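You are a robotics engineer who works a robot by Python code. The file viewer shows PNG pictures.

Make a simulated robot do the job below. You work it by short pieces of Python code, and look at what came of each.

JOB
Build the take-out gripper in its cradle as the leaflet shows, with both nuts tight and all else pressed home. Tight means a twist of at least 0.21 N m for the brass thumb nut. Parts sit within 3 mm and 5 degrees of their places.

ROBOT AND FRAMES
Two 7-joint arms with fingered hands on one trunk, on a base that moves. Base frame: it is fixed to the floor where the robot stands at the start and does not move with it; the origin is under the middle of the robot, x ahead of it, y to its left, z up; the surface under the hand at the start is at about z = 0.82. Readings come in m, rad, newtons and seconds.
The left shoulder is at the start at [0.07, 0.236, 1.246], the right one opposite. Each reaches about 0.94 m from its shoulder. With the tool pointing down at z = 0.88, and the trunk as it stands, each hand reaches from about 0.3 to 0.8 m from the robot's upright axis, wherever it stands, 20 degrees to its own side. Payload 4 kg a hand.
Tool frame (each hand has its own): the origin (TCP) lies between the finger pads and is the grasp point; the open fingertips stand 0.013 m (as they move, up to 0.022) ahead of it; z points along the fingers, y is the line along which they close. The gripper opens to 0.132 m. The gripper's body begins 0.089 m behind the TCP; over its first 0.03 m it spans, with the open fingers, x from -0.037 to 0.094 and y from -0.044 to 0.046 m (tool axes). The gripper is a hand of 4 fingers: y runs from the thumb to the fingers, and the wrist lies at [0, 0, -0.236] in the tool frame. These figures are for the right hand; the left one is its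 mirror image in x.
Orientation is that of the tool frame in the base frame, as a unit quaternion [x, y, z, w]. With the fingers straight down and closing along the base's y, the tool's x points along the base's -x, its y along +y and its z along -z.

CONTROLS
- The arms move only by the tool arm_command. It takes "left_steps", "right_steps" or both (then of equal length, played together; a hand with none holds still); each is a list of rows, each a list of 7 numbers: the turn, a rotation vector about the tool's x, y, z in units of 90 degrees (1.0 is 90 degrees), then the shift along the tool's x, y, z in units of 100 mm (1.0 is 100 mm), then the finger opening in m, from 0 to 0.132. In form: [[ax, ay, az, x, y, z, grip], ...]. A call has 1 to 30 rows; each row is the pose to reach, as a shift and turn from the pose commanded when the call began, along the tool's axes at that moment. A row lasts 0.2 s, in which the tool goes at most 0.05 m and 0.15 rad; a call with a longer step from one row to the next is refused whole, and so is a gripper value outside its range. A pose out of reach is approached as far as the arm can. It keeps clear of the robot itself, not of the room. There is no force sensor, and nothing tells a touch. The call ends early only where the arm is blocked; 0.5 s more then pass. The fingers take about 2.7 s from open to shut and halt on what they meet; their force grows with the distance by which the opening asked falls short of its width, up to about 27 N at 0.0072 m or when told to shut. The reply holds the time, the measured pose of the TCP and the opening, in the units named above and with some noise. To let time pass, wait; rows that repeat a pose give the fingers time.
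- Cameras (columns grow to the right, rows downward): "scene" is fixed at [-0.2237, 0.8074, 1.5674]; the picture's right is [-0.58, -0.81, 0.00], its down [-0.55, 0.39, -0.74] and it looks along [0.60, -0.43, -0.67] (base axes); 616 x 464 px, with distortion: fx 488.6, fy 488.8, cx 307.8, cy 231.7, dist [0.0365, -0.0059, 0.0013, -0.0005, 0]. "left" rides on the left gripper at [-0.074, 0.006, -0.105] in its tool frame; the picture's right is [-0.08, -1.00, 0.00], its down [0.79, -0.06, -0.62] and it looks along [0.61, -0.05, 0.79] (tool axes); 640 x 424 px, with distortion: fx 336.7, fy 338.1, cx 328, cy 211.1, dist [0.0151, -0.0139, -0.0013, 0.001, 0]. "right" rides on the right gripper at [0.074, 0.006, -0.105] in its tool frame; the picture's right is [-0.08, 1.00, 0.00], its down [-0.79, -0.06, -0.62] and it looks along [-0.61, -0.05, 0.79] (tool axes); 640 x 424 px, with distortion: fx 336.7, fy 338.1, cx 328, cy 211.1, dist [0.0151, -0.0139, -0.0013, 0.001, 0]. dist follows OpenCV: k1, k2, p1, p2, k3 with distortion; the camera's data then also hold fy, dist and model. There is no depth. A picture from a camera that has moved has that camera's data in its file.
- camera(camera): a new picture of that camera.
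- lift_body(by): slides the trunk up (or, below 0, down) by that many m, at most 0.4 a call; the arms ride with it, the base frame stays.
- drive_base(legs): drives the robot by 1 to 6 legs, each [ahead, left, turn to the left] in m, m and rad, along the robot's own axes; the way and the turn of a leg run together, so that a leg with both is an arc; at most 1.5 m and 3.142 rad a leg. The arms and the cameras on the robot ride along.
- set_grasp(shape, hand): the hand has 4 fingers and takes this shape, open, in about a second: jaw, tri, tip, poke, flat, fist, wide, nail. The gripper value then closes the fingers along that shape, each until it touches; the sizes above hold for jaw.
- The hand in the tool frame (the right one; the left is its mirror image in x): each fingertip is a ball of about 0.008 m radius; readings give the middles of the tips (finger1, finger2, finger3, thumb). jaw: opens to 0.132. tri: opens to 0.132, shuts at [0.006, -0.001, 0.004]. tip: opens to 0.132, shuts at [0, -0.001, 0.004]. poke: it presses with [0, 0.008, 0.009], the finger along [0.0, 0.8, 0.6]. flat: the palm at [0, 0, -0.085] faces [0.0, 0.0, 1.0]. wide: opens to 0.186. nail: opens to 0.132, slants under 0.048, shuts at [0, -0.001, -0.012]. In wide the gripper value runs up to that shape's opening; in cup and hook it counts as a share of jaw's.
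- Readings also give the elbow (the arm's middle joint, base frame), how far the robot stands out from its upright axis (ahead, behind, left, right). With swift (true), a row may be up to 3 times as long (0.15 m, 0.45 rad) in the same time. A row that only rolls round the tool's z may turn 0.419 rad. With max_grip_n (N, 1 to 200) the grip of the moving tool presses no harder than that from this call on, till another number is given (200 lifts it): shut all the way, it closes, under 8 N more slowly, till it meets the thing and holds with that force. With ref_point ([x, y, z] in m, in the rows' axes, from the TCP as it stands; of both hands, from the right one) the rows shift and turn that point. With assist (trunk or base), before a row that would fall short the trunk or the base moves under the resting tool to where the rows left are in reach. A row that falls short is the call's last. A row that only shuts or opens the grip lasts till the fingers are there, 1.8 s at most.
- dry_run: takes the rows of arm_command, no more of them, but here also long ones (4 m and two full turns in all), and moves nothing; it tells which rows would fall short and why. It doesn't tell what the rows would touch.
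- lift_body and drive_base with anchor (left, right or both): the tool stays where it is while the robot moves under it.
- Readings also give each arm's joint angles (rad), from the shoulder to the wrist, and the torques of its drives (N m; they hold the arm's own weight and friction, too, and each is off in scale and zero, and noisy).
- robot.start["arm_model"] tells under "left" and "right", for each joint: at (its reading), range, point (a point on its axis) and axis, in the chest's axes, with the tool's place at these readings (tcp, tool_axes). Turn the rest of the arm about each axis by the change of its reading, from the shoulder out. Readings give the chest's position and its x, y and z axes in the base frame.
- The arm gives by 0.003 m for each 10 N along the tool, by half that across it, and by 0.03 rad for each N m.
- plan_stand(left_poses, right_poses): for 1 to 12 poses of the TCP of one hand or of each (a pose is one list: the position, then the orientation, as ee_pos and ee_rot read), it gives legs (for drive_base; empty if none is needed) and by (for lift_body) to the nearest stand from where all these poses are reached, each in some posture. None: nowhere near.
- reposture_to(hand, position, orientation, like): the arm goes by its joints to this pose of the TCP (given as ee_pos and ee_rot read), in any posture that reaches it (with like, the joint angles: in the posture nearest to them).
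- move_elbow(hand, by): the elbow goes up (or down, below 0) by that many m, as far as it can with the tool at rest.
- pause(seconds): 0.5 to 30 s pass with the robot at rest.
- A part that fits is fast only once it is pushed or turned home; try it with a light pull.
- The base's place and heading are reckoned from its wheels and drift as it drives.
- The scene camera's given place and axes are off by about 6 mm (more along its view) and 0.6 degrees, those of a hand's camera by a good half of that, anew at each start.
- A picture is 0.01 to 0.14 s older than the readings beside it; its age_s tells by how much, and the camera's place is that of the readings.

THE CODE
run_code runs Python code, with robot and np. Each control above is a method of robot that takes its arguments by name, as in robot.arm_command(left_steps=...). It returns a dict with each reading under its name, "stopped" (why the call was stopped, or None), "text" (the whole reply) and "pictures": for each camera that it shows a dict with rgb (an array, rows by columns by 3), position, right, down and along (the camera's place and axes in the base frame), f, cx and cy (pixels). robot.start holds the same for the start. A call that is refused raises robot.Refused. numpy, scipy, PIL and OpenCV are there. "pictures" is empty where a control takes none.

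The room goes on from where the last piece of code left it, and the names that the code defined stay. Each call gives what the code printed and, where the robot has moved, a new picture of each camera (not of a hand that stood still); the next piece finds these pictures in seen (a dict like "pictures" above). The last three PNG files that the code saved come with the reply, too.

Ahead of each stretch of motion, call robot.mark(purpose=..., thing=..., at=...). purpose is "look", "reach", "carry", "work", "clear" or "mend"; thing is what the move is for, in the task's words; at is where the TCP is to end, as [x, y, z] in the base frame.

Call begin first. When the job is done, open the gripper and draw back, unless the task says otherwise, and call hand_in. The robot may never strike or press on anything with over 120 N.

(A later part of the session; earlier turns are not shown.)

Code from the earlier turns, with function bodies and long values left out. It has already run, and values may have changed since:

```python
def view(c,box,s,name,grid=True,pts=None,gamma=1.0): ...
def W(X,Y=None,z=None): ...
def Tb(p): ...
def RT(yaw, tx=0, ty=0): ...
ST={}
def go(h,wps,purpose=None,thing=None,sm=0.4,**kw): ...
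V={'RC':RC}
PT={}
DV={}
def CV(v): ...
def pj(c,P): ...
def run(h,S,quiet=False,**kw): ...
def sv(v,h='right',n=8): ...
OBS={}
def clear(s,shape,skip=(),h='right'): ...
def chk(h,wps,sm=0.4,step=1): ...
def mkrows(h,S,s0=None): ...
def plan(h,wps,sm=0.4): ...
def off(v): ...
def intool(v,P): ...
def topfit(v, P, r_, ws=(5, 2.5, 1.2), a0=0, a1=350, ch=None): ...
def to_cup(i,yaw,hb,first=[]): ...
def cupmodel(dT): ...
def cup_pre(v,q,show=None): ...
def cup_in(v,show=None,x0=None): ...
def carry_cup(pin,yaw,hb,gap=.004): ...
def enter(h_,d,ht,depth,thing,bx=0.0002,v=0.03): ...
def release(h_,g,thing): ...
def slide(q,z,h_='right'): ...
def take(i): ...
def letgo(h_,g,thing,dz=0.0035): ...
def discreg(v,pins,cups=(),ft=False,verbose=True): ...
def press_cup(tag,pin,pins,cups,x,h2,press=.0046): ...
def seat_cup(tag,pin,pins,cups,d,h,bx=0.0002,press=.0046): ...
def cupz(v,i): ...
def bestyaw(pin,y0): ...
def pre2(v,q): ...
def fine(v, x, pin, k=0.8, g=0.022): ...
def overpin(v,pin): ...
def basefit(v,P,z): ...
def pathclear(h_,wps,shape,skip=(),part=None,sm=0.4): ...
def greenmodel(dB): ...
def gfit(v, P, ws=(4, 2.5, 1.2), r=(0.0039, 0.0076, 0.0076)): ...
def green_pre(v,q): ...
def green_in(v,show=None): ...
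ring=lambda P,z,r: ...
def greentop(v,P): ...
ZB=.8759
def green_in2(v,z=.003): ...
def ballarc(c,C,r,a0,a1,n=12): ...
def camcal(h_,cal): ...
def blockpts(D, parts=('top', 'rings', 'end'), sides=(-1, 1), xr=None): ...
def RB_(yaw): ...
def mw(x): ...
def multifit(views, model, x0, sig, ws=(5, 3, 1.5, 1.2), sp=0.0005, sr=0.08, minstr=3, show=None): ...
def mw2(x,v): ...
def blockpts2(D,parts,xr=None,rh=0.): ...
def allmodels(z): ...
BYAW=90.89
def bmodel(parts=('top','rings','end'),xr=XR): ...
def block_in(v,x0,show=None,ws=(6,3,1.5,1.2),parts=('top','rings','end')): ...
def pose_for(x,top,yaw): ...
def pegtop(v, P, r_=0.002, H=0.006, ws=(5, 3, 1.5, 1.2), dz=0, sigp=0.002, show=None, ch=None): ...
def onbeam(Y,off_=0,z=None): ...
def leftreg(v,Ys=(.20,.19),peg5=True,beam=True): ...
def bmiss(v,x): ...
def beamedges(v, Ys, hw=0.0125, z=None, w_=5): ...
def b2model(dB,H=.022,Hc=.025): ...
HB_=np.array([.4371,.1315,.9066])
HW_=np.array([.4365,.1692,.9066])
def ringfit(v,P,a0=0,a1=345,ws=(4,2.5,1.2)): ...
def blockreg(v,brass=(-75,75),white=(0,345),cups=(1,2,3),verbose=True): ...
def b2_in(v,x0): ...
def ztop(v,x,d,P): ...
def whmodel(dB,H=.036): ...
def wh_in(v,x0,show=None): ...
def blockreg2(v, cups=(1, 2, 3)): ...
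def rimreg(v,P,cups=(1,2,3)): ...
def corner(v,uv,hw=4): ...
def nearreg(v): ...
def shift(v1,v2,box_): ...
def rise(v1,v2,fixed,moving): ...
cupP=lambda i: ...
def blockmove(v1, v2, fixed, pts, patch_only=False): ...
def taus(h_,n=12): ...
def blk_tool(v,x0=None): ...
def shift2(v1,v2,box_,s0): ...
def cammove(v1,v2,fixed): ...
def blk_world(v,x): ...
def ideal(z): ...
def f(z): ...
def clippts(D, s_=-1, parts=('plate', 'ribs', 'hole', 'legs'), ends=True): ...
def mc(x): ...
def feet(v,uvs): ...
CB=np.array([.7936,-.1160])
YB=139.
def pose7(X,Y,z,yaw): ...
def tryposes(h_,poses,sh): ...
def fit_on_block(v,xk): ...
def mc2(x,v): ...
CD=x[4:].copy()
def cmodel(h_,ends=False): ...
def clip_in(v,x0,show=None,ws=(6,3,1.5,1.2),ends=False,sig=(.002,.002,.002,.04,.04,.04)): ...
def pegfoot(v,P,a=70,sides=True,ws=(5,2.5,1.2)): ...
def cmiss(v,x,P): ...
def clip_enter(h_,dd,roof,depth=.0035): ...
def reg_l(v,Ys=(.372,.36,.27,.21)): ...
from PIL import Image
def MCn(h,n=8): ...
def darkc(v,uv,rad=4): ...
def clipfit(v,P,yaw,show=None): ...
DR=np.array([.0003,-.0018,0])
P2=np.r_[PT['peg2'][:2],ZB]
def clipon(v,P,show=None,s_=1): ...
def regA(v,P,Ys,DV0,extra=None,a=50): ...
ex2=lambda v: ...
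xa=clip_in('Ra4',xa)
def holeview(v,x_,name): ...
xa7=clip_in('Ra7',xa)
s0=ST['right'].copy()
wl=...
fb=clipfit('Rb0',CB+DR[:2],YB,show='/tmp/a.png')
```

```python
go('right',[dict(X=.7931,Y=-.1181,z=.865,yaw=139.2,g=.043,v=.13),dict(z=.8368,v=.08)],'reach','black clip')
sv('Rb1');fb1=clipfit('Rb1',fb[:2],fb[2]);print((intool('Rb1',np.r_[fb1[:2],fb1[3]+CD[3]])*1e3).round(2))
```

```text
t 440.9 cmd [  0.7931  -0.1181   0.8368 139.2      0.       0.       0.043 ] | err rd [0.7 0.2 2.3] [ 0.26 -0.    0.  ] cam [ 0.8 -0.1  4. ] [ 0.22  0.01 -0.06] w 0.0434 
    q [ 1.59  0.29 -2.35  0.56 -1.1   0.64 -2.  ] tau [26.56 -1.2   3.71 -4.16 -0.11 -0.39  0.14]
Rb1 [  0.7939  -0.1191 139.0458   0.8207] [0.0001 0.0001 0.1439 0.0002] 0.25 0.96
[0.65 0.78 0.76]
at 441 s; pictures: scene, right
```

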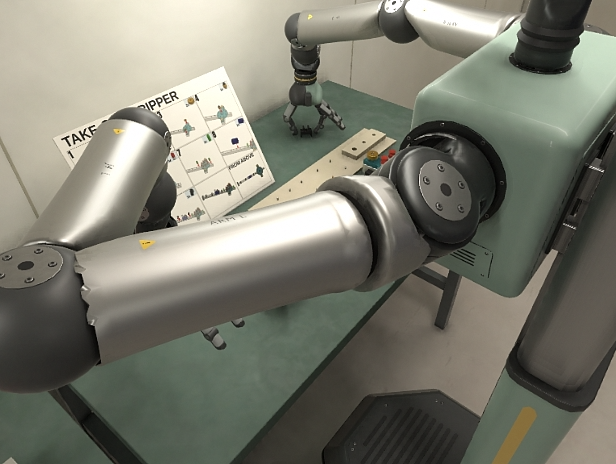

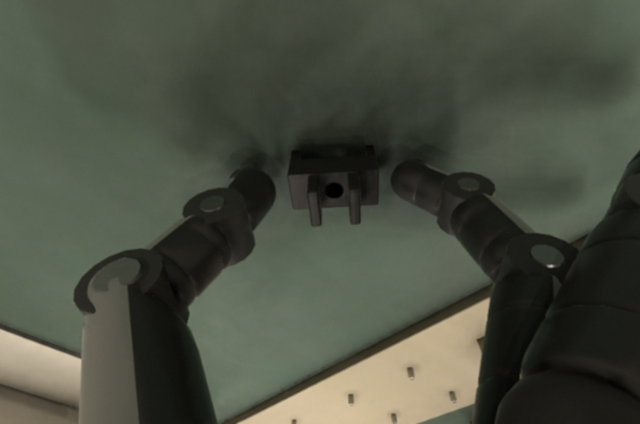

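```python
s1=ST['right'].copy();s1[2]-=.0015;s1[6]=.039;s2=s1.copy();s2[6]=.02
robot.mark(purpose='reach',thing='black clip',at=[float(a) for a in W(s1[:3])])
run('right',np.array([s1,s2]),max_grip_n=27)
sv('Rb2');xb=clip_in('Rb2',np.array([.0006,.0005,-.001,0,0,0]))
P5=np.r_[PT['peg5'][:2],ZB];print(P5,onbeam(P5[1]))
s_=pose_for(xb,np.r_[P5[:2],.892+CD[2]],BYAW);s_[:3]-=[.0016,.0012,.0005];print(s_.round(4))
wl=[dict(dz=.03,v=.15),dict(X=.72,Y=-.05,z=.95,yaw=124),dict(X=.57,Y=.04,z=.965,yaw=102),dict(X=s_[0]+.02,Y=s_[1],z=.96,yaw=s_[3]+1,tx=s_[4],ty=s_[5]),dict(X=s_[0],Y=s_[1],z=.93,yaw=s_[3]),dict(z=s_[2],v=.1)]
pathclear('right',wl,'tip',skip=(),part=(.019,.0185));chk('right',wl)
print(clear(np.r_[s_[:2],.877,s_[3:6],.044],'tip',('beam',)))
```

```text
t 442.6 cmd [  0.7931  -0.1181   0.8353 139.2      0.       0.       0.02  ] | err rd [-0.3  0.9  1.9] [ 0.26 -0.    0.  ] cam [ 0.7 -0.2  3. ] [ 0.18  0.01 -0.03] w 0.0286 
    q [ 1.58  0.29 -2.36  0.56 -1.09  0.65 -2.  ] tau [27.09 -0.49  3.72 -4.23 -0.05 -0.42  0.2 ]
Rb2 clip mm [ 0.55  0.46 -2.08] deg [ 1.66 -0.36  0.72] sd [0.16 0.04 0.22] [0.27 0.2  0.22] e 0.2 0.94
[0.438  0.0706 0.8759] [0.4381 0.0706 0.8759]
[ 0.4368  0.07    0.9    91.6073 -1.6474 -0.3946]
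15 . . . . . . . . . . . 14part-gr6 12part-gr6 9part-beam 4part-beam
15 rows: every row is in reach
(np.float64(32.2), 'gr6')
at 443 s; pictures: scene, right
```

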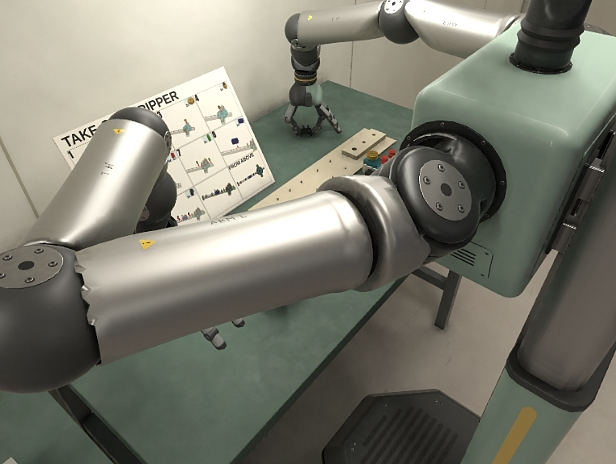

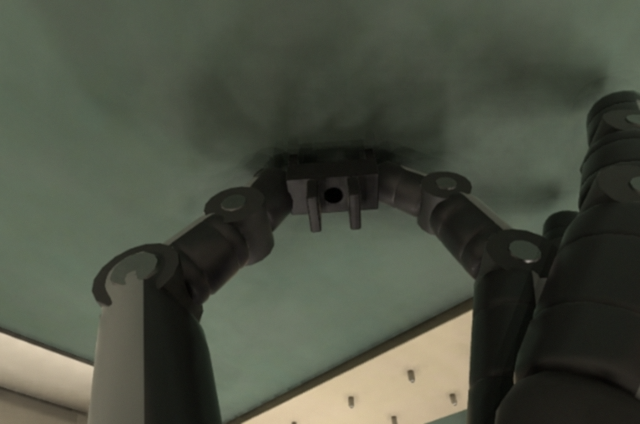

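```python
go('right',wl,'carry','black clip')
sv('Rb3');xb=clip_in('Rb3',xb)
DV['Rb3']=DV['Ra4'].copy()*[1,1,0,0,0,0];c=CV('Rb3')
view(V['Rb3'],(250,90,410,250),6,'/tmp/a.png',gamma=.6,pts=[pj(c,P5),pj(c,onbeam(.06,.0124,ZB)),pj(c,onbeam(.06,-.0124,ZB))])
view(V['Rb3'],(160,0,520,424),2.5,'/tmp/b.png',gamma=.7,pts=[pj(c,P5),pj(c,np.r_[HW_[:2],.943]),pj(c,np.r_[HB_[:2],.932]),pj(c,[.4386,.0305,.916])])
```

```text
t 446.1 cmd [ 0.4368  0.07    0.9    91.6073 -1.6474 -0.3946  0.02  ] | err rd [-2.3  0.3  1.6] [ 0.07 -0.15 -0.29] cam [-2.1  0.4  2.2] [ 0.13 -0.1  -0.22] w 0.0285 
    q [ 1.9   0.61 -2.04  2.4  -1.2   0.02  0.13] tau [15.74 -1.54  6.65  0.22  0.04 -0.36  0.18]
Rb3 clip mm [ 0.26  0.46 -1.63] deg [ 1.43 -0.96  0.34] sd [0.15 0.04 0.23] [0.21 0.21 0.2 ] e 0.22 0.98
at 446 s; pictures: scene, right, a.png, b.png
```

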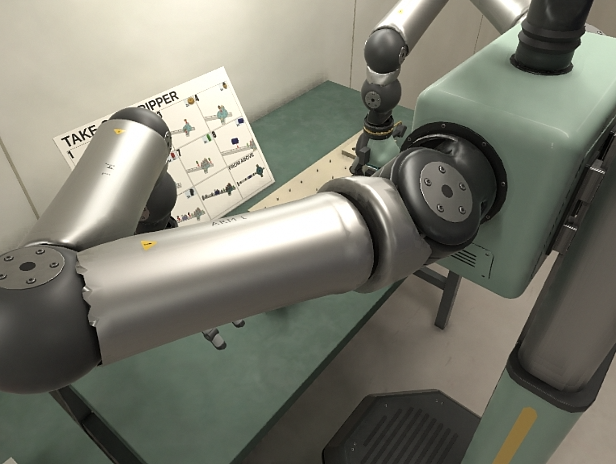

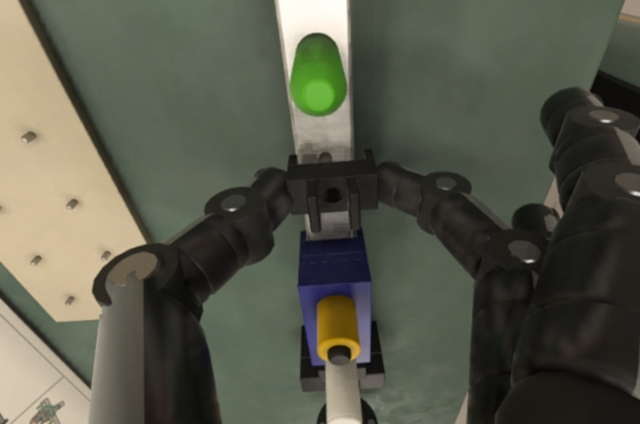

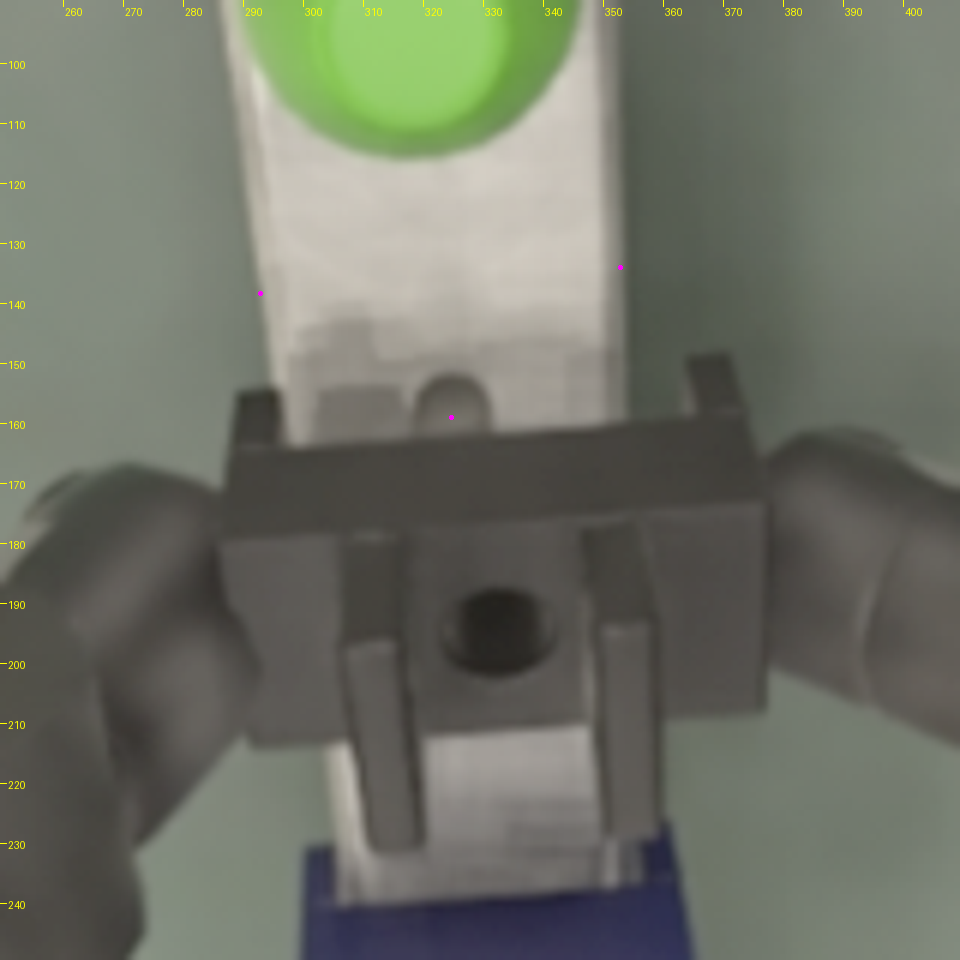

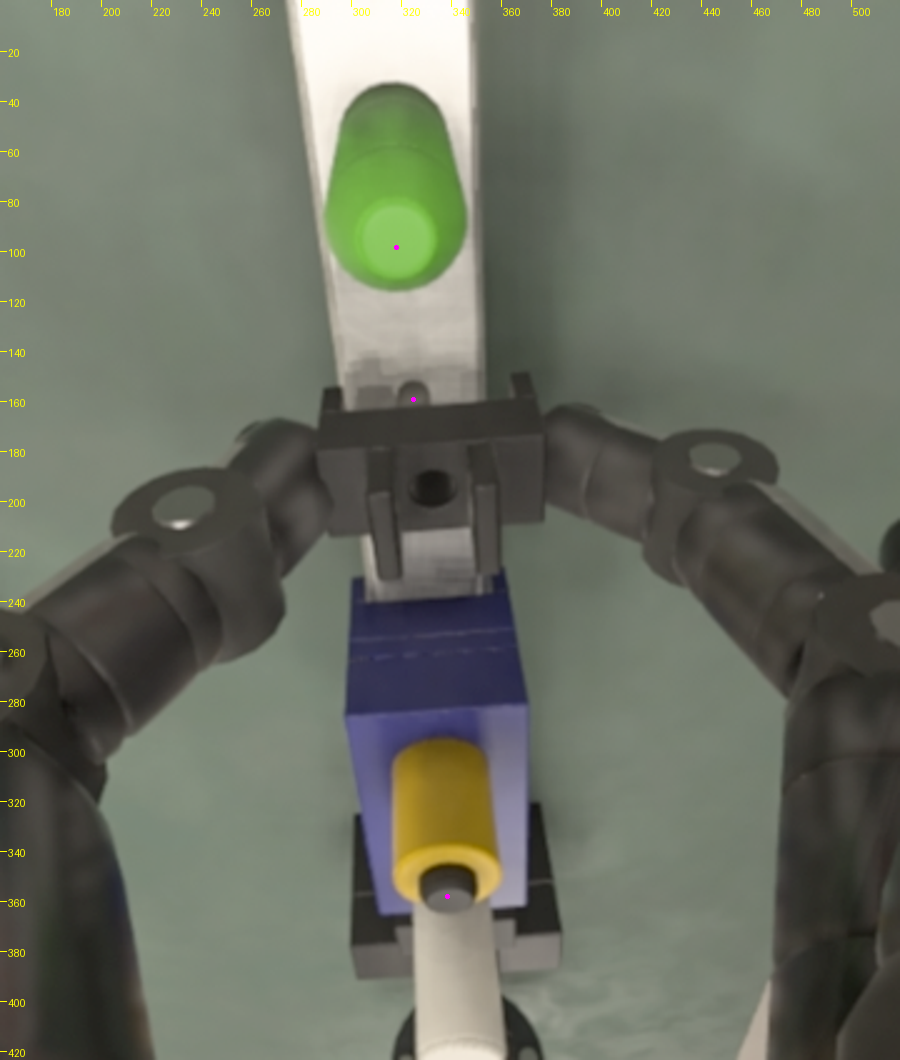

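```python
def ex5(v):
    t1=topfit(v,np.array([.4386,.0305,.916]),.0038,ws=(5,2.5,1.2));t2=topfit(v,np.r_[HB_[:2],.932],.004,a0=110,a1=250,ws=(5,2.5,1.2));print(t1,t2)
    return [(np.array([.4386,.0305,.916]),t1[0],2.5),(np.r_[HB_[:2],.932],t2[0],1.5)]
regA('Rb3',P5,(.0,.01,.05,.055,.06),DV['Rb3'].copy(),ex5,a=70);dd,roof=cmiss('Rb3',xb,P5)
```

```text
  foot [0.4379 0.0699 0.0029] 0.02 1.0
Rb3 [(0.0, 0.0, 31.1), (0.01, -1.55, 28.0), (0.05, 0.0, 24.9), (0.055, -0.05, 25.0), (0.06, -0.1, 25.1)]
(array([319.0449,  96.5611]), np.float64(0.25904610645379106), np.float64(1.0), array([0.4383, 0.03  , 0.0038])) (array([339.5664, 359.9077]), np.float64(0.08823860944633852), np.float64(1.0), array([0.4366, 0.1329, 0.0042]))
Rb3 dv [ 1.13  1.66 -1.03] [ 0.    0.02 -0.01] res [[0.0, 0.1], [-0.9, -1.1], [-0.9, -0.9], [0.2, -0.1], [0.1, -0.1], [-0.0, -0.1]]
true-cmd [-0.67  1.66  0.88] [ 0.09 -0.14 -0.25]
roof [0.4356 0.0714 0.8919] miss mm [  2.35  -0.82 -16.03] yaw,tx,ty [ 0.46 -0.39  0.35]
delta [ 2.3  -0.77  0.  ] [-0.47  0.38 -0.34]
at 446 s; pictures: none, as the robot has not moved
```

```python
go('right',[dict(dX=.0023,dY=-.0007,dz=-.0048,dyaw=-.4,dtx=.3,v=.03)],'carry','black clip',sm=.3)
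sv('Rb4');xb=clip_in('Rb4',xb);regA('Rb4',P5,(.05,.055,.06),DV['Rb3'].copy(),ex5,a=50);dd,roof=cmiss('Rb4',xb,P5)
view(V['Rb4'],(270,125,390,245),9,'/tmp/a.png',gamma=.6)
```

```text
t 447.8 cmd [ 0.4391  0.0693  0.8952 91.2073 -1.3474 -0.3946  0.02  ] | err rd [0.5 1.5 0.4] [ 0.14 -0.16  0.09] cam [0.5 1.3 0.1] [ 0.04 -0.1   0.09] w 0.0285 
    q [ 1.89  0.62 -2.05  2.38 -1.19  0.    0.11] tau [15.97 -1.17  6.98  0.19  0.05 -0.15  0.12]
Rb4 clip mm [ 0.06  0.34 -1.35] deg [ 1.55 -0.87  0.49] sd [0.14 0.03 0.2 ] [0.2  0.23 0.21] e 0.22 1.0
  foot [0.4384 0.0713 0.003 ] 0.03 1.0
Rb4 [(0.05, 0.4, 24.7), (0.055, 0.4, 24.7), (0.06, 0.35, 24.6)]
(array([336.4602, 106.7208]), np.float64(0.26292356373496384), np.float64(1.0), array([0.4388, 0.0314, 0.0037])) (array([353.1298, 373.597 ]), np.float64(0.07792011696752527), np.float64(1.0), array([0.437 , 0.1318, 0.0041]))
Rb4 dv [ 1.    0.67 -0.64] [-0.    0.02 -0.01] res [[0.0, -0.0], [-0.7, -0.6], [-1.1, -0.1], [0.0, 0.1], [0.0, 0.1], [-0.1, 0.1]]
true-cmd [ 1.67  1.76 -0.39] [ 0.08 -0.15  0.09]
roof [0.4404 0.0711 0.8856] miss mm [-2.46 -0.46 -9.67] yaw,tx,ty [-0.1   0.04  0.59]
delta [-2.46 -0.36 -0.  ] [ 0.09 -0.04 -0.59]
at 448 s; pictures: scene, right, a.png
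```

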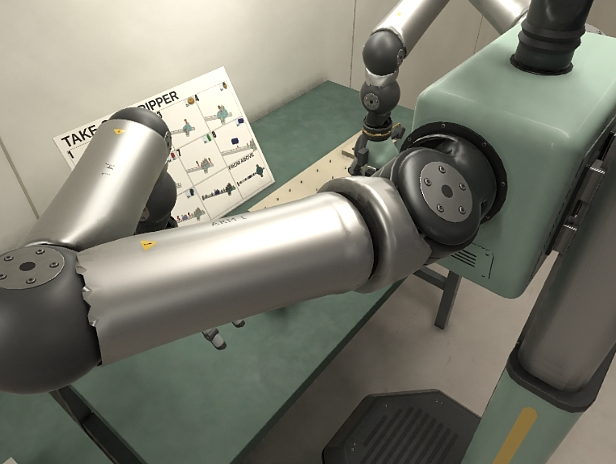

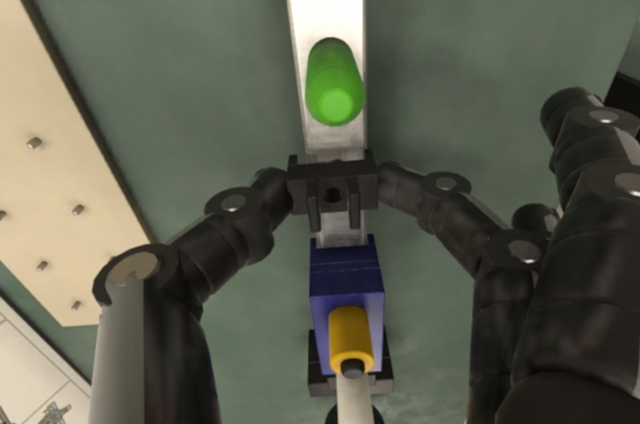

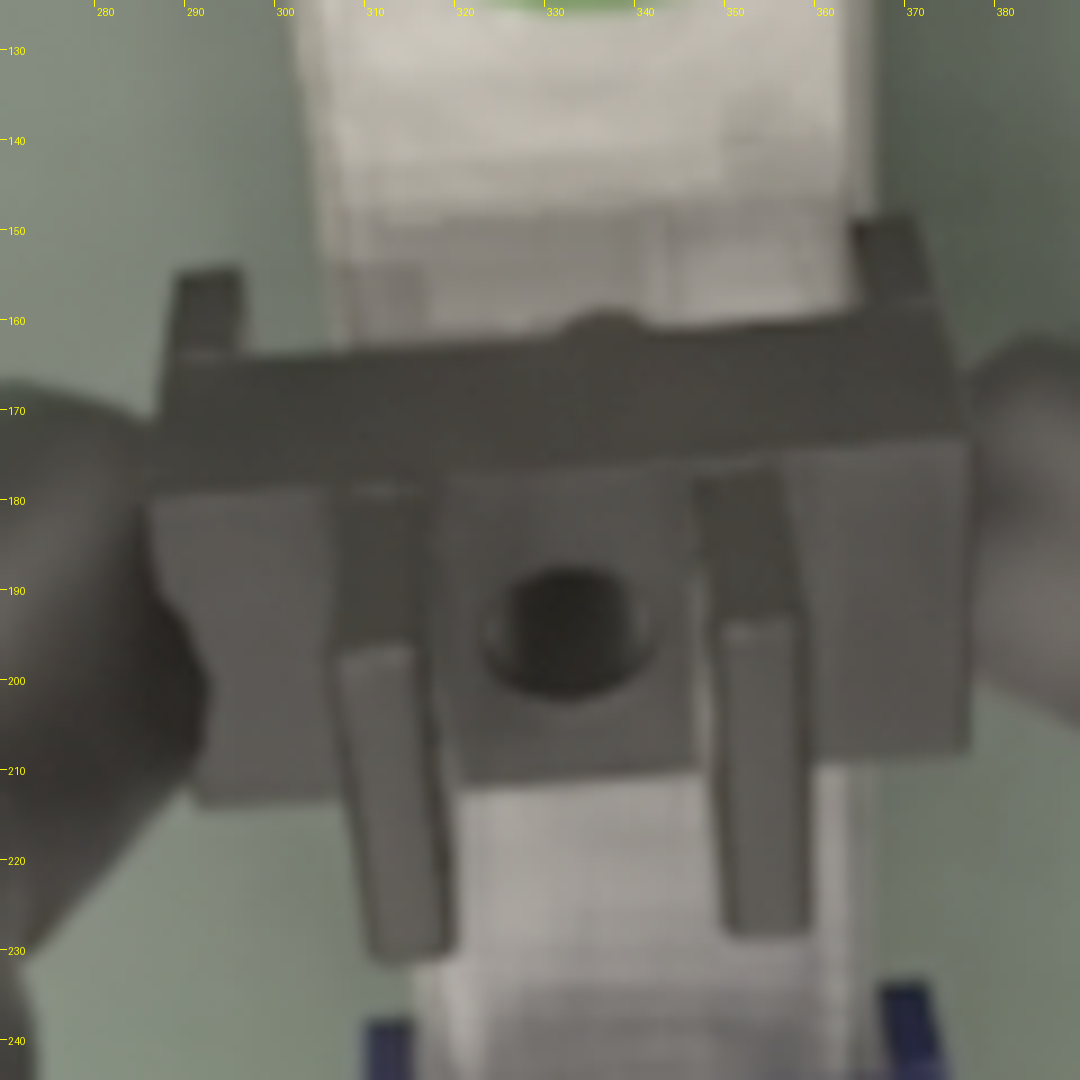

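```python
go('right',[dict(dX=-.0021,dY=-.0003,dz=-.0002,v=.02)],'carry','black clip',sm=.3)
sv('Rb5');xb=clip_in('Rb5',xb);regA('Rb5',P5,(.05,.055,.06),DV['Rb4'].copy(),ex5,a=45);dd,roof=cmiss('Rb5',xb,P5)
view(V['Rb5'],(270,125,390,245),9,'/tmp/a.png',gamma=.6)
```

```text
t 448.6 cmd [ 0.437   0.069   0.895  91.2073 -1.3474 -0.3946  0.02  ] | err rd [-0.   1.2  1.8] [ 0.14 -0.16  0.09] cam [0.6 1.7 0.7] [ 0.03 -0.2   0.01] w 0.0285 
    q [ 1.89  0.62 -2.05  2.39 -1.19 -0.    0.12] tau [16.68 -2.08  7.79  0.46 -0.08 -0.31  0.17]
Rb5 clip mm [ 0.23  0.41 -1.59] deg [ 1.53 -0.95  0.48] sd [0.16 0.04 0.23] [0.22 0.24 0.22] e 0.27 0.99
  foot [0.4375 0.0711 0.0031] 0.08 1.0
Rb5 [(0.05, -0.3, 24.9), (0.055, -0.4, 24.9), (0.06, -0.4, 24.9)]
(array([328.6651, 107.5069]), np.float64(0.21100369732545893), np.float64(1.0), array([0.438 , 0.0309, 0.0038])) (array([348.1873, 374.876 ]), np.float64(0.04858950185255911), np.float64(1.0), array([0.4363, 0.1338, 0.0041]))
Rb5 dv [ 1.42  0.9  -1.63] [-0.01  0.01 -0.02] res [[-0.0, 0.0], [-0.5, -0.4], [-0.8, -0.5], [0.4, 0.0], [0.2, 0.0], [0.2, 0.0]]
true-cmd [ 1.89  1.98 -0.38] [ 0.07 -0.19  0.05]
roof [0.4385 0.0708 0.8856] miss mm [-0.51 -0.21 -9.72] yaw,tx,ty [-0.1  -0.03  0.63]
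delta [-0.51 -0.12 -0.  ] [ 0.09  0.03 -0.63]
at 449 s; pictures: scene, a.png
```

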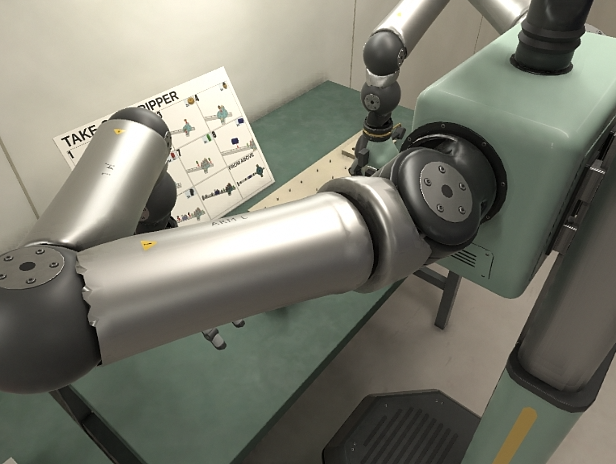

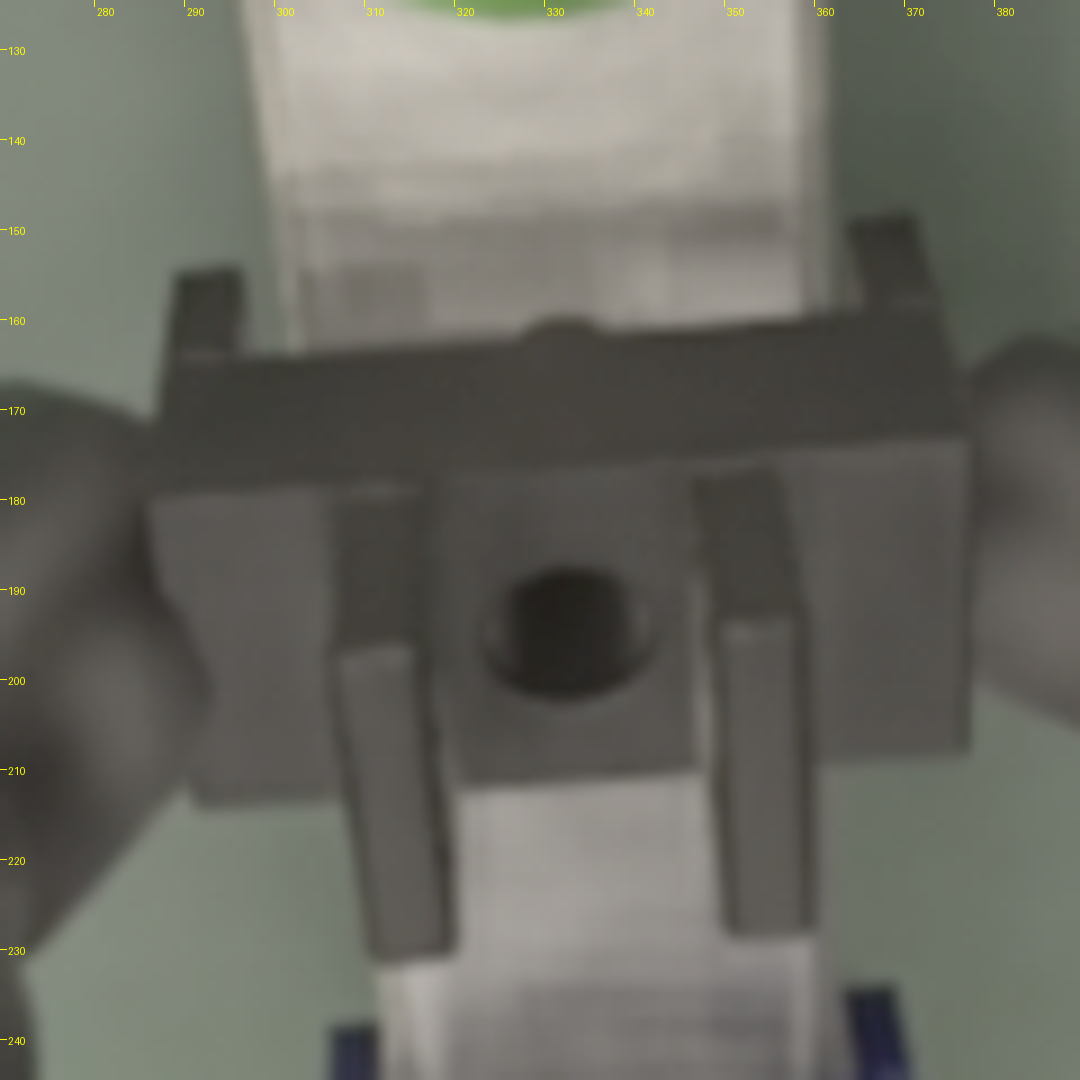

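```python
go('right',[dict(dX=-.0004,dY=-.0001,dz=-.0006,v=.02,T=.15),dict(dz=-.0056,v=.025)],'carry','black clip',sm=.3)
sv('Rb6');xb6=clip_in('Rb6',xb);DV['Rb6']=(DV['Rb5']+DV['Rb4'])/2;off('Rb6');cmiss('Rb6',xb6,P5)
view(V['Rb6'],(270,125,390,245),9,'/tmp/a.png',gamma=.6)
```

```text
t 449.6 cmd [ 0.4366  0.0689  0.8888 91.2073 -1.3474 -0.3946  0.02  ] | err rd [-1.5  1.5  2.1] [ 0.14 -0.16  0.09] cam [-0.4  1.1  2.4] [ 0.06 -0.3   0.03] w 0.0285 
    q [ 1.87  0.62 -2.05  2.38 -1.18 -0.02  0.11] tau [16.55 -1.61  6.61  0.62 -0.06 -0.31  0.13]
Rb6 clip mm [ 0.14  0.43 -1.42] deg [ 1.47 -1.43  0.36] sd [0.14 0.04 0.21] [0.2  0.24 0.21] e 0.2 0.99
true-cmd [0.42 1.78 1.13] [ 0.09 -0.25  0.06]
roof [0.4366 0.0707 0.8808] miss mm [ 1.41 -0.09 -4.87] yaw,tx,ty [ 0.03 -0.16  1.12]
delta [1.38 0.08 0.  ] [-0.04  0.15 -1.12]
at 450 s; pictures: scene, right, a.png
```

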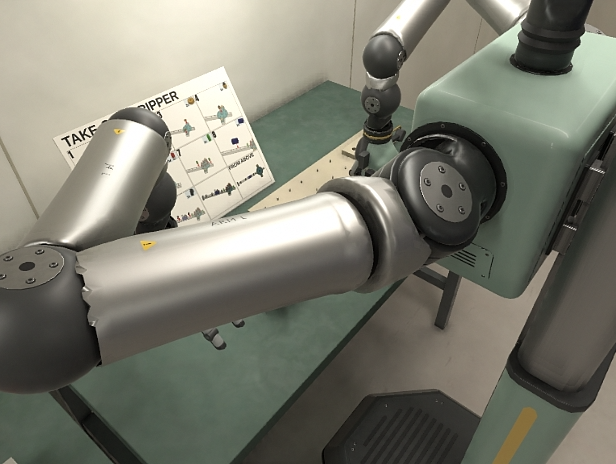

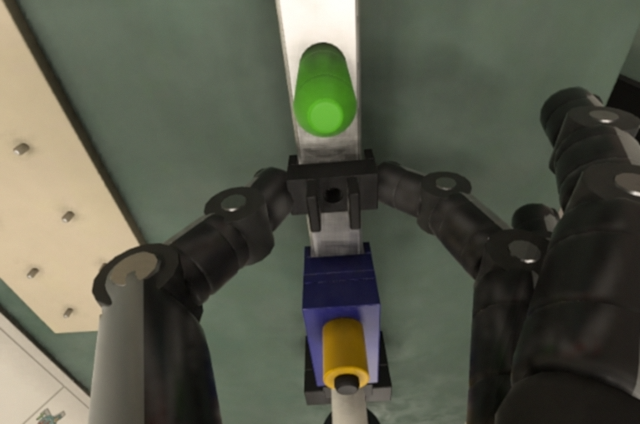

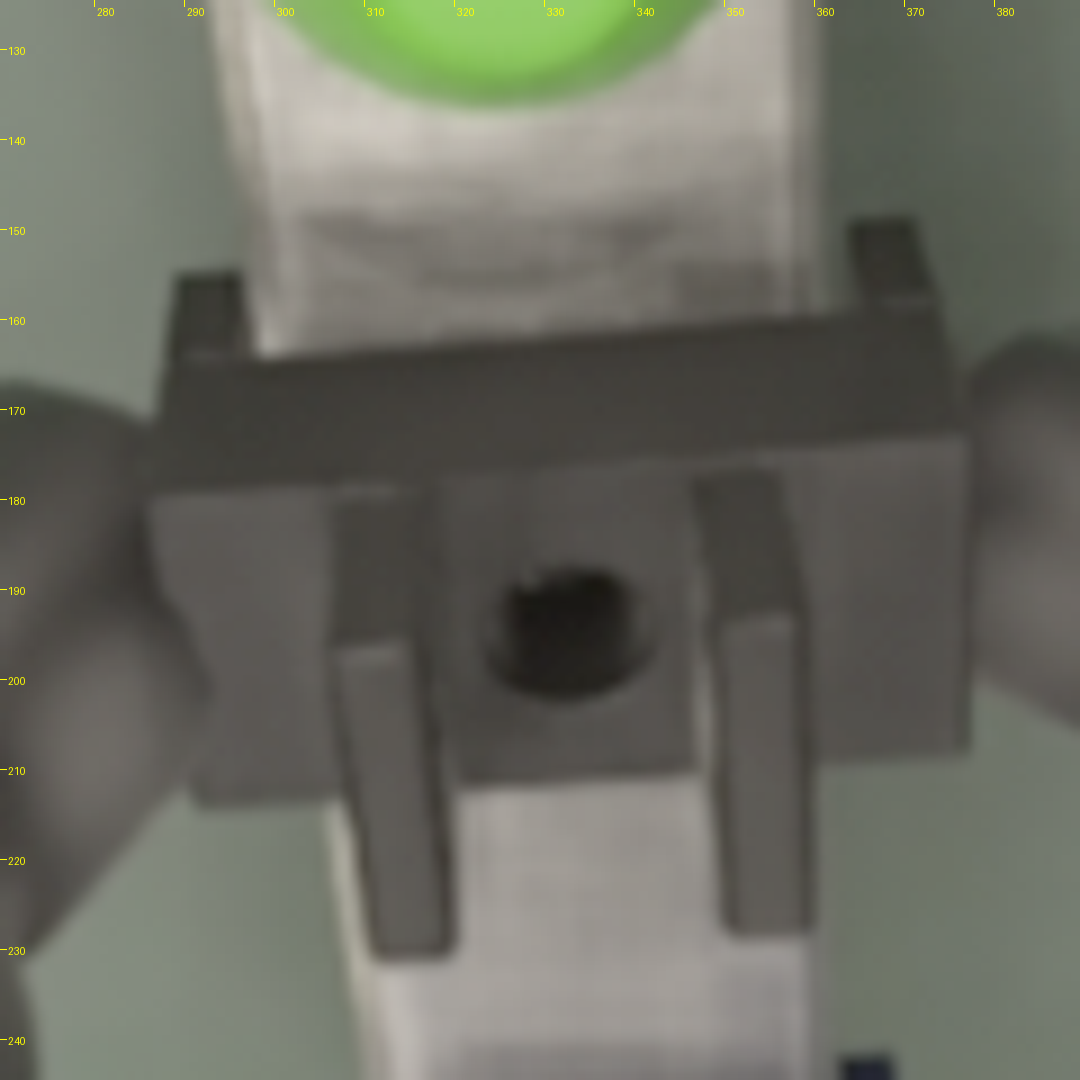

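```python
go('right',[dict(dz=-.003,dX=.0004,v=.025),dict(dz=-.0086,v=.025)],'work','black clip',sm=.3)
sv('Rb7');xb7=clip_in('Rb7',xb);DV['Rb7']=DV['Rb6'].copy();off('Rb7');cmiss('Rb7',xb7,P5)
holeview('Rb7',xb7,'/tmp/a.png')
```

```text
t 450.7 cmd [ 0.437   0.0689  0.8772 91.2073 -1.3474 -0.3946  0.02  ] | err rd [-0.9  1.9  8. ] [0.05 0.02 0.23] cam [-0.2  1.7  5.7] [ 0.08 -0.1   0.15] w 0.029 
    q [ 1.87  0.61 -2.08  2.37 -1.17 -0.04  0.1 ] tau [13.61 -1.48  3.81  0.27 -0.44 -0.5   0.19]
Rb7 clip mm [ 0.06  0.96 -3.53] deg [ 1.32 -1.04  0.14] sd [0.13 0.03 0.19] [0.21 0.2  0.21] e 0.2 1.0
true-cmd [0.81 2.24 5.71] [ 0.05 -0.05  0.19]
roof [0.4369 0.0712 0.8759] miss mm [ 1.1  -0.59  0.03] yaw,tx,ty [ 0.21 -0.1   0.86]
delta [ 1.09 -0.49  0.  ] [-0.22  0.1  -0.86]
at 451 s; pictures: scene, right, a.png
```

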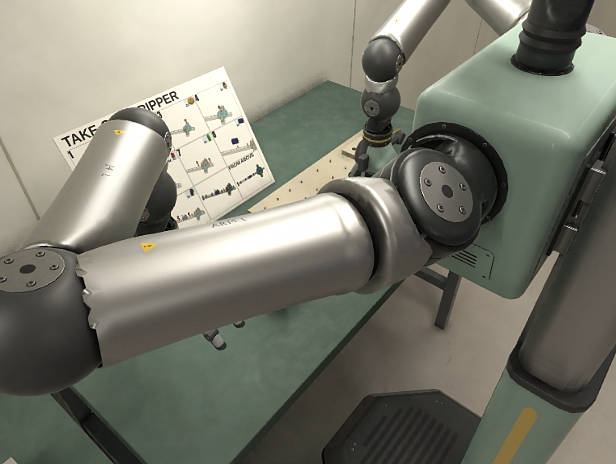

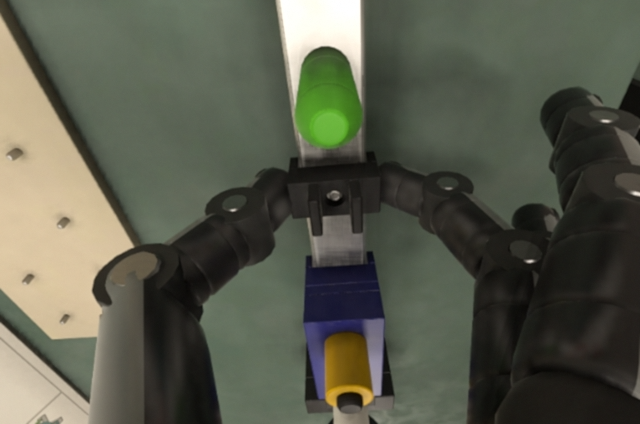

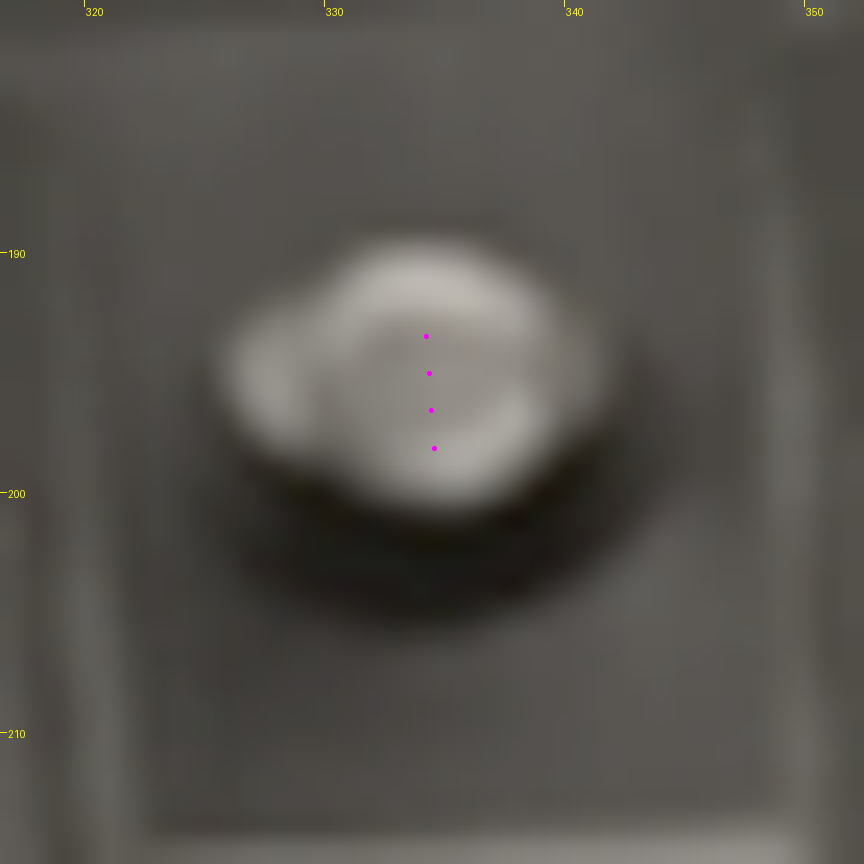

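```python
go('right',[dict(dz=.0088,v=.025)],'work','black clip',sm=.3)
sv('Rb8');xb8=clip_in('Rb8',xb);DV['Rb8']=DV['Rb6'].copy();off('Rb8');cmiss('Rb8',xb8,P5)
holeview('Rb8',xb8,'/tmp/a.png')
```

```text
t 451.5 cmd [ 0.437   0.0689  0.886  91.2073 -1.3474 -0.3946  0.02  ] | err rd [ 0.2  0.9 -0.4] [ 0.05 -0.32  0.11] cam [ 0.4  1.1 -1.5] [ 0.01 -0.24 -0.03] w 0.0287 
    q [ 1.87  0.61 -2.07  2.38 -1.17 -0.03  0.11] tau [18.01 -1.07  7.01  1.97 -0.67  0.01  0.18]
Rb8 clip mm [ 0.02  0.7  -1.57] deg [ 1.76 -1.15  0.23] sd [0.15 0.03 0.22] [0.2  0.22 0.21] e 0.28 1.0
true-cmd [ 1.68  1.41 -2.06] [ 0.01 -0.3   0.04]
roof [0.438  0.0704 0.8749] miss mm [-0.03  0.21  0.96] yaw,tx,ty [0.09 0.1  0.83]
delta [-0.02  0.34 -0.  ] [-0.1  -0.1  -0.83]
at 452 s; pictures: scene, a.png
```

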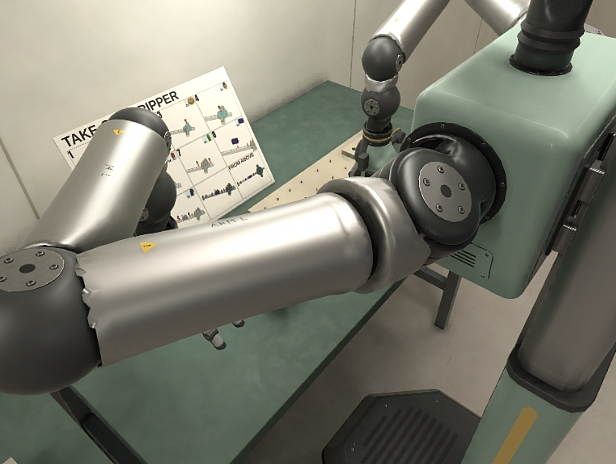

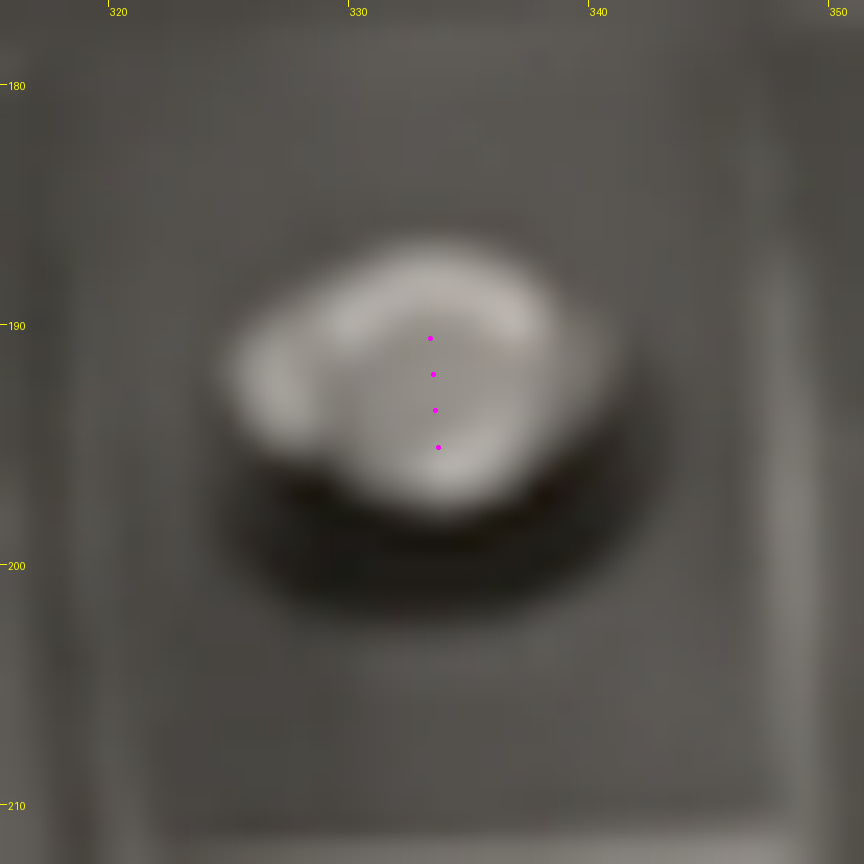

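```python
import cv2
def shft(a,b,box):
    u0,v0,u1,v1=box;A=(V[a]['rgb'].astype(np.float32).mean(2)/255)**.5;B=(V[b]['rgb'].astype(np.float32).mean(2)/255)**.5
    A=A[v0:v1,u0:u1];B=B[v0:v1,u0:u1];M=np.eye(2,3,dtype=np.float32)
    cc,M=cv2.findTransformECC(A,B,M,cv2.MOTION_TRANSLATION,(3,200,1e-6),None,3);return M[:,2].round(2)
for a,bs in(('Rb5',['Rb4','Rb6','Rb7','Rb8']),('Ra4',['Ra3','Ra5','Ra6','Ra7'])):
    for b in bs: print(a,b,'thumb',shft(a,b,(212,190,252,216)),'finger',shft(a,b,(430,172,464,194)),'clip',shft(a,b,(304,170,362,206)))
for b in['Lc9','Lc10','Lc11']: print(b,shft('Lc8',b,(214,172,246,194)),shft('Lc8',b,(420,188,460,214)),shft('Lc8',b,(310,172,368,186)))
```

```text
Rb5 Rb4 thumb [-0.02 -0.02] finger [-0.04 -0.03] clip [-0.03  0.02]
Rb5 Rb6 thumb [-0.02  0.  ] finger [0.12 0.04] clip [0.19 0.02]
Traceback (most recent call last):
  File "code263", line 7, in <module>
    for b in bs: print(a,b,'thumb',shft(a,b,(212,190,252,216)),'finger',shft(a,b,(430,172,464,194)),'clip',shft(a,b,(304,170,362,206)))
                                                                                                           ~~~~^^^^^^^^^^^^^^^^^^^^^^^
  File "code263", line 5, in shft
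    cc,M=cv2.findTransformECC(A,B,M,cv2.MOTION_TRANSLATION,(3,200,1e-6),None,3);return M[:,2].round(2)
         ~~~~~~~~~~~~~~~~~~~~^^^^^^^^^^^^^^^^^^^^^^^^^^^^^^^^^^^^^^^^^^^^^^^^^^
cv2.error: OpenCV(4.12.0) /io/opencv/modules/video/src/ecc.cpp:589: error: (-7:Iterations do not converge) The algorithm stopped before its convergence. The correlation is going to be minimized. Images may be uncorrelated or non-overlapped in function 'findTransformECC'
at 452 s; pictures: none, as the robot has not moved
```

```python
def shft2(a,b,box):
    try: return shft(a,b,box)
    except Exception: return None
for a,bs in(('Rb5',['Rb4','Rb6','Rb7','Rb8']),('Ra4',['Ra3','Ra5','Ra6','Ra7'])):
    for b in bs: print(a,b,'thumb',shft2(a,b,(212,190,252,216)),'finger',shft2(a,b,(430,172,464,194)),'clip',shft2(a,b,(296,168,368,184)))
for b in['Lc9','Lc10','Lc11']: print(b,shft2('Lc8',b,(214,172,246,194)),shft2('Lc8',b,(420,188,460,214)),shft2('Lc8',b,(310,172,368,186)))
```

```text
Rb5 Rb4 thumb [-0.02 -0.02] finger [-0.04 -0.03] clip [-0.37  0.11]
Rb5 Rb6 thumb [-0.02  0.  ] finger [0.12 0.04] clip [-0.13 -0.05]
Rb5 Rb7 thumb [0.95 0.31] finger [ 2.61 -0.11] clip [2.2  3.21]
Rb5 Rb8 thumb [0.36 0.17] finger [ 0.93 -0.06] clip [0.86 0.25]
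Ra4 Ra3 thumb [-0.01 -0.01] finger [-0.16 -0.06] clip [-0.03 -0.13]
Ra4 Ra5 thumb [ 0.19 -0.01] finger [0.55 0.35] clip [ 1.94 -0.09]
Ra4 Ra6 thumb [1.09 0.44] finger [ 1.93 -0.08] clip None
Ra4 Ra7 thumb [1.02 0.35] finger [1.03 0.08] clip None
Lc9 [-0.06 -0.26] [-0.51  0.41] [-0.93  2.12]
Lc10 [-0.65 -0.47] [-0.61  0.14] [-0.76 -0.53]
Lc11 [-0.05 -0.24] [-0.28  0.05] [-0.69 -0.87]
at 452 s; pictures: none, as the robot has not moved
```

```python
s0=ST['right'].copy();ST['right'][6]=.044
for e_ in [(.46,-.24,1.04,91),(.48,-.22,1.02,91),(.50,-.25,1.02,100)]:
    wl=[dict(dz=.05,g=.05,v=.14),dict(X=.445,Y=.04,z=.985,tx=0,ty=0),dict(X=e_[0],Y=e_[1],z=e_[2],yaw=e_[3],g=.09)]
    pathclear('right',wl,'tip',skip=('beam',));chk('right',wl)
ST['right']=s0
```

```text
12 . . . . . . . . . . . .
12 rows: right hand would fall short: row 9, 10, 11, 12 (row 9: joint 3, 5 at its end (1 is at the shoulder); short by 0.011 m and 0.0 rad; another posture of the arm reaches the last pose; with assist the robot looks for a place from which the rows are in reach)
12 . . . . . . . . . . . .
12 rows: right hand would fall short: row 10, 11, 12 (row 10: joint 3, 5 at its end (1 is at the shoulder); short by 0.017 m and 0.0 rad; another posture of the arm reaches the last pose; with assist the robot looks for a place from which the rows are in reach)
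12 . . . . . . . . . . . .
12 rows: right hand would fall short: row 10, 11, 12 (row 10: joint 3, 5 at its end (1 is at the shoulder); short by 0.03 m and 0.017 rad; another posture of the arm reaches the last pose; with assist the robot looks for a place from which the rows are in reach)
at 452 s; pictures: scene
```

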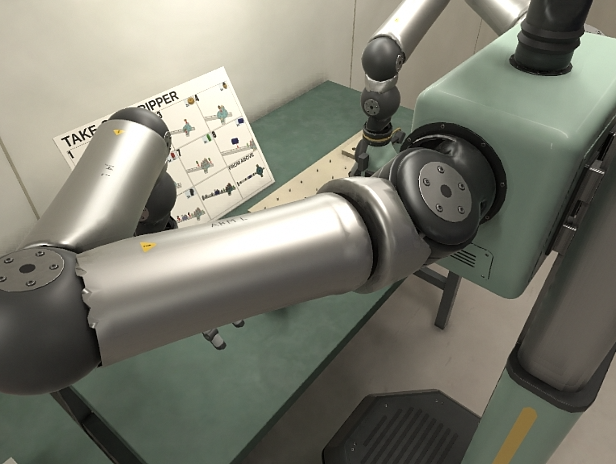

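```python
s0=ST['right'].copy();ST['right'][6]=.044
for e_ in [(.50,-.22,1.0,91,0,0),(.53,-.22,1.0,85,0,0),(.48,-.22,1.0,91,0,15),(.48,-.22,1.0,91,0,-15),(.48,-.22,1.02,91,15,0),(.48,-.22,1.02,91,-15,0),(.47,-.14,1.0,91,0,0),(.56,-.2,1.0,100,0,0)]:
    wl=[dict(dz=.05,g=.05,v=.14),dict(X=.445,Y=.04,z=.98,tx=0,ty=0),dict(X=e_[0],Y=e_[1],z=e_[2],yaw=e_[3],tx=e_[4],ty=e_[5],g=.09)]
    print(e_,Tb(RT(*e_[3:]).apply([0,0,1])).round(2));pathclear('right',wl,'tip',skip=('beam',));chk('right',wl)
ST['right']=s0
```

```text
(0.5, -0.22, 1.0, 91, 0, 0) [ 0.  0. -1.]
12 . . . . . . . . . . . .
12 rows: right hand would fall short: row 11, 12 (row 11: joint 3, 5 at its end (1 is at the shoulder); short by 0.014 m and 0.0 rad; another posture of the arm reaches the last pose; with assist the robot looks for a place from which the rows are in reach)
(0.53, -0.22, 1.0, 85, 0, 0) [ 0.  0. -1.]
12 . . . . . . . . . . . .
12 rows: every row is in reach
(0.48, -0.22, 1.0, 91, 0, 15) [ 0.    0.26 -0.97]
11 . . . . . . . . . . .
11 rows: right hand would fall short: row 9, 10, 11 (row 9: joint 3, 5 at its end (1 is at the shoulder); short by 0.02 m and 0.017 rad; another posture of the arm reaches the last pose; with assist the robot looks for a place from which the rows are in reach)
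(0.48, -0.22, 1.0, 91, 0, -15) [-0.   -0.26 -0.97]
11 . . . . . . . . . . .
11 rows: right hand would fall short: row 10, 11 (row 10: joint 3, 5 at its end (1 is at the shoulder); short by 0.022 m and 0.017 rad; another posture of the arm reaches the last pose; with assist the robot looks for a place from which the rows are in reach)
(0.48, -0.22, 1.02, 91, 15, 0) [ 0.26 -0.   -0.97]
12 . . . . . . . . . . . .
12 rows: right hand would fall short: row 10, 11, 12 (row 10: joint 3, 5 at its end (1 is at the shoulder); short by 0.037 m and 0.035 rad; another posture of the arm reaches the last pose; with assist the robot looks for a place from which the rows are in reach)
(0.48, -0.22, 1.02, 91, -15, 0) [-0.26  0.   -0.97]
12 . . . . . . . . . . . .
12 rows: right hand would fall short: row 10, 11, 12 (row 10: joint 3, 5 at its end (1 is at the shoulder); short by 0.011 m and 0.017 rad; another posture of the arm reaches the last pose; with assist the robot looks for a place from which the rows are in reach)
(0.47, -0.14, 1.0, 91, 0, 0) [ 0.  0. -1.]
10 . . . . . . . . . .
10 rows: every row is in reach
(0.56, -0.2, 1.0, 100, 0, 0) [ 0.  0. -1.]
12 . . . . . . . . . . . .
12 rows: every row is in reach
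at 452 s; pictures: scene
```

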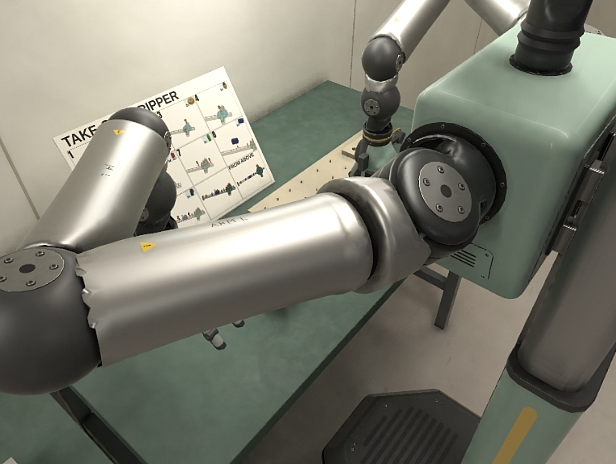

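```python
wl=[dict(dz=.05,g=.05,v=.14),dict(X=.45,Y=.04,z=.98,tx=0,ty=0),dict(X=.57,Y=-.19,z=1.0,yaw=113,g=.11)]
s0=ST['right'].copy();ST['right'][6]=.044
pathclear('right',wl,'tip',skip=('beam',));S_=plan('right',wl);txt=robot.dry_run(right_steps=mkrows('right',S_))['text'].split('\n')[0];print(txt);ST['right']=s0
if 'every row' in txt:
    letgo('right',0.044,'black clip',dz=-.0016)
    go('right',wl,'clear','black clip')
    sv('Rf');sv('Lf','left')
    Image.fromarray(np.clip(255*(V['Rf']['rgb']/255.)**.75,0,255).astype(np.uint8)).resize((1600,1060),Image.LANCZOS).save('/tmp/a.png')
```

```text
13 . . . . . . . . . . . . .
every row is in reach
t 453.2 cmd [ 0.437   0.0689  0.8844 91.2073 -1.3474 -0.3946  0.044 ] | err rd [0.5 0.9 1. ] [ 0.14 -0.09 -0.01] cam [ 0.8  1.1 -0.1] [ 0.01 -0.19 -0.04] w 0.0455 
    q [ 1.87  0.61 -2.07  2.37 -1.17 -0.03  0.11] tau [16.72 -1.36  6.88  1.21 -0.05 -0.23  0.17]
t 456.9 cmd [  0.57  -0.19   1.   113.     0.     0.     0.11] | err rd [-0.   2.8  0.7] [ 0.05  0.1  -0.24] cam [0.1 1.4 3.1] [-0.01  0.03 -0.2 ] w 0.1086 
    q [ 2.34  1.08 -2.34  1.86 -1.41  0.3  -1.3 ] tau [15.15 -9.67  8.96 -1.69 -0.11 -0.35  0.2 ]
at 457 s; pictures: scene, right, a.png
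```

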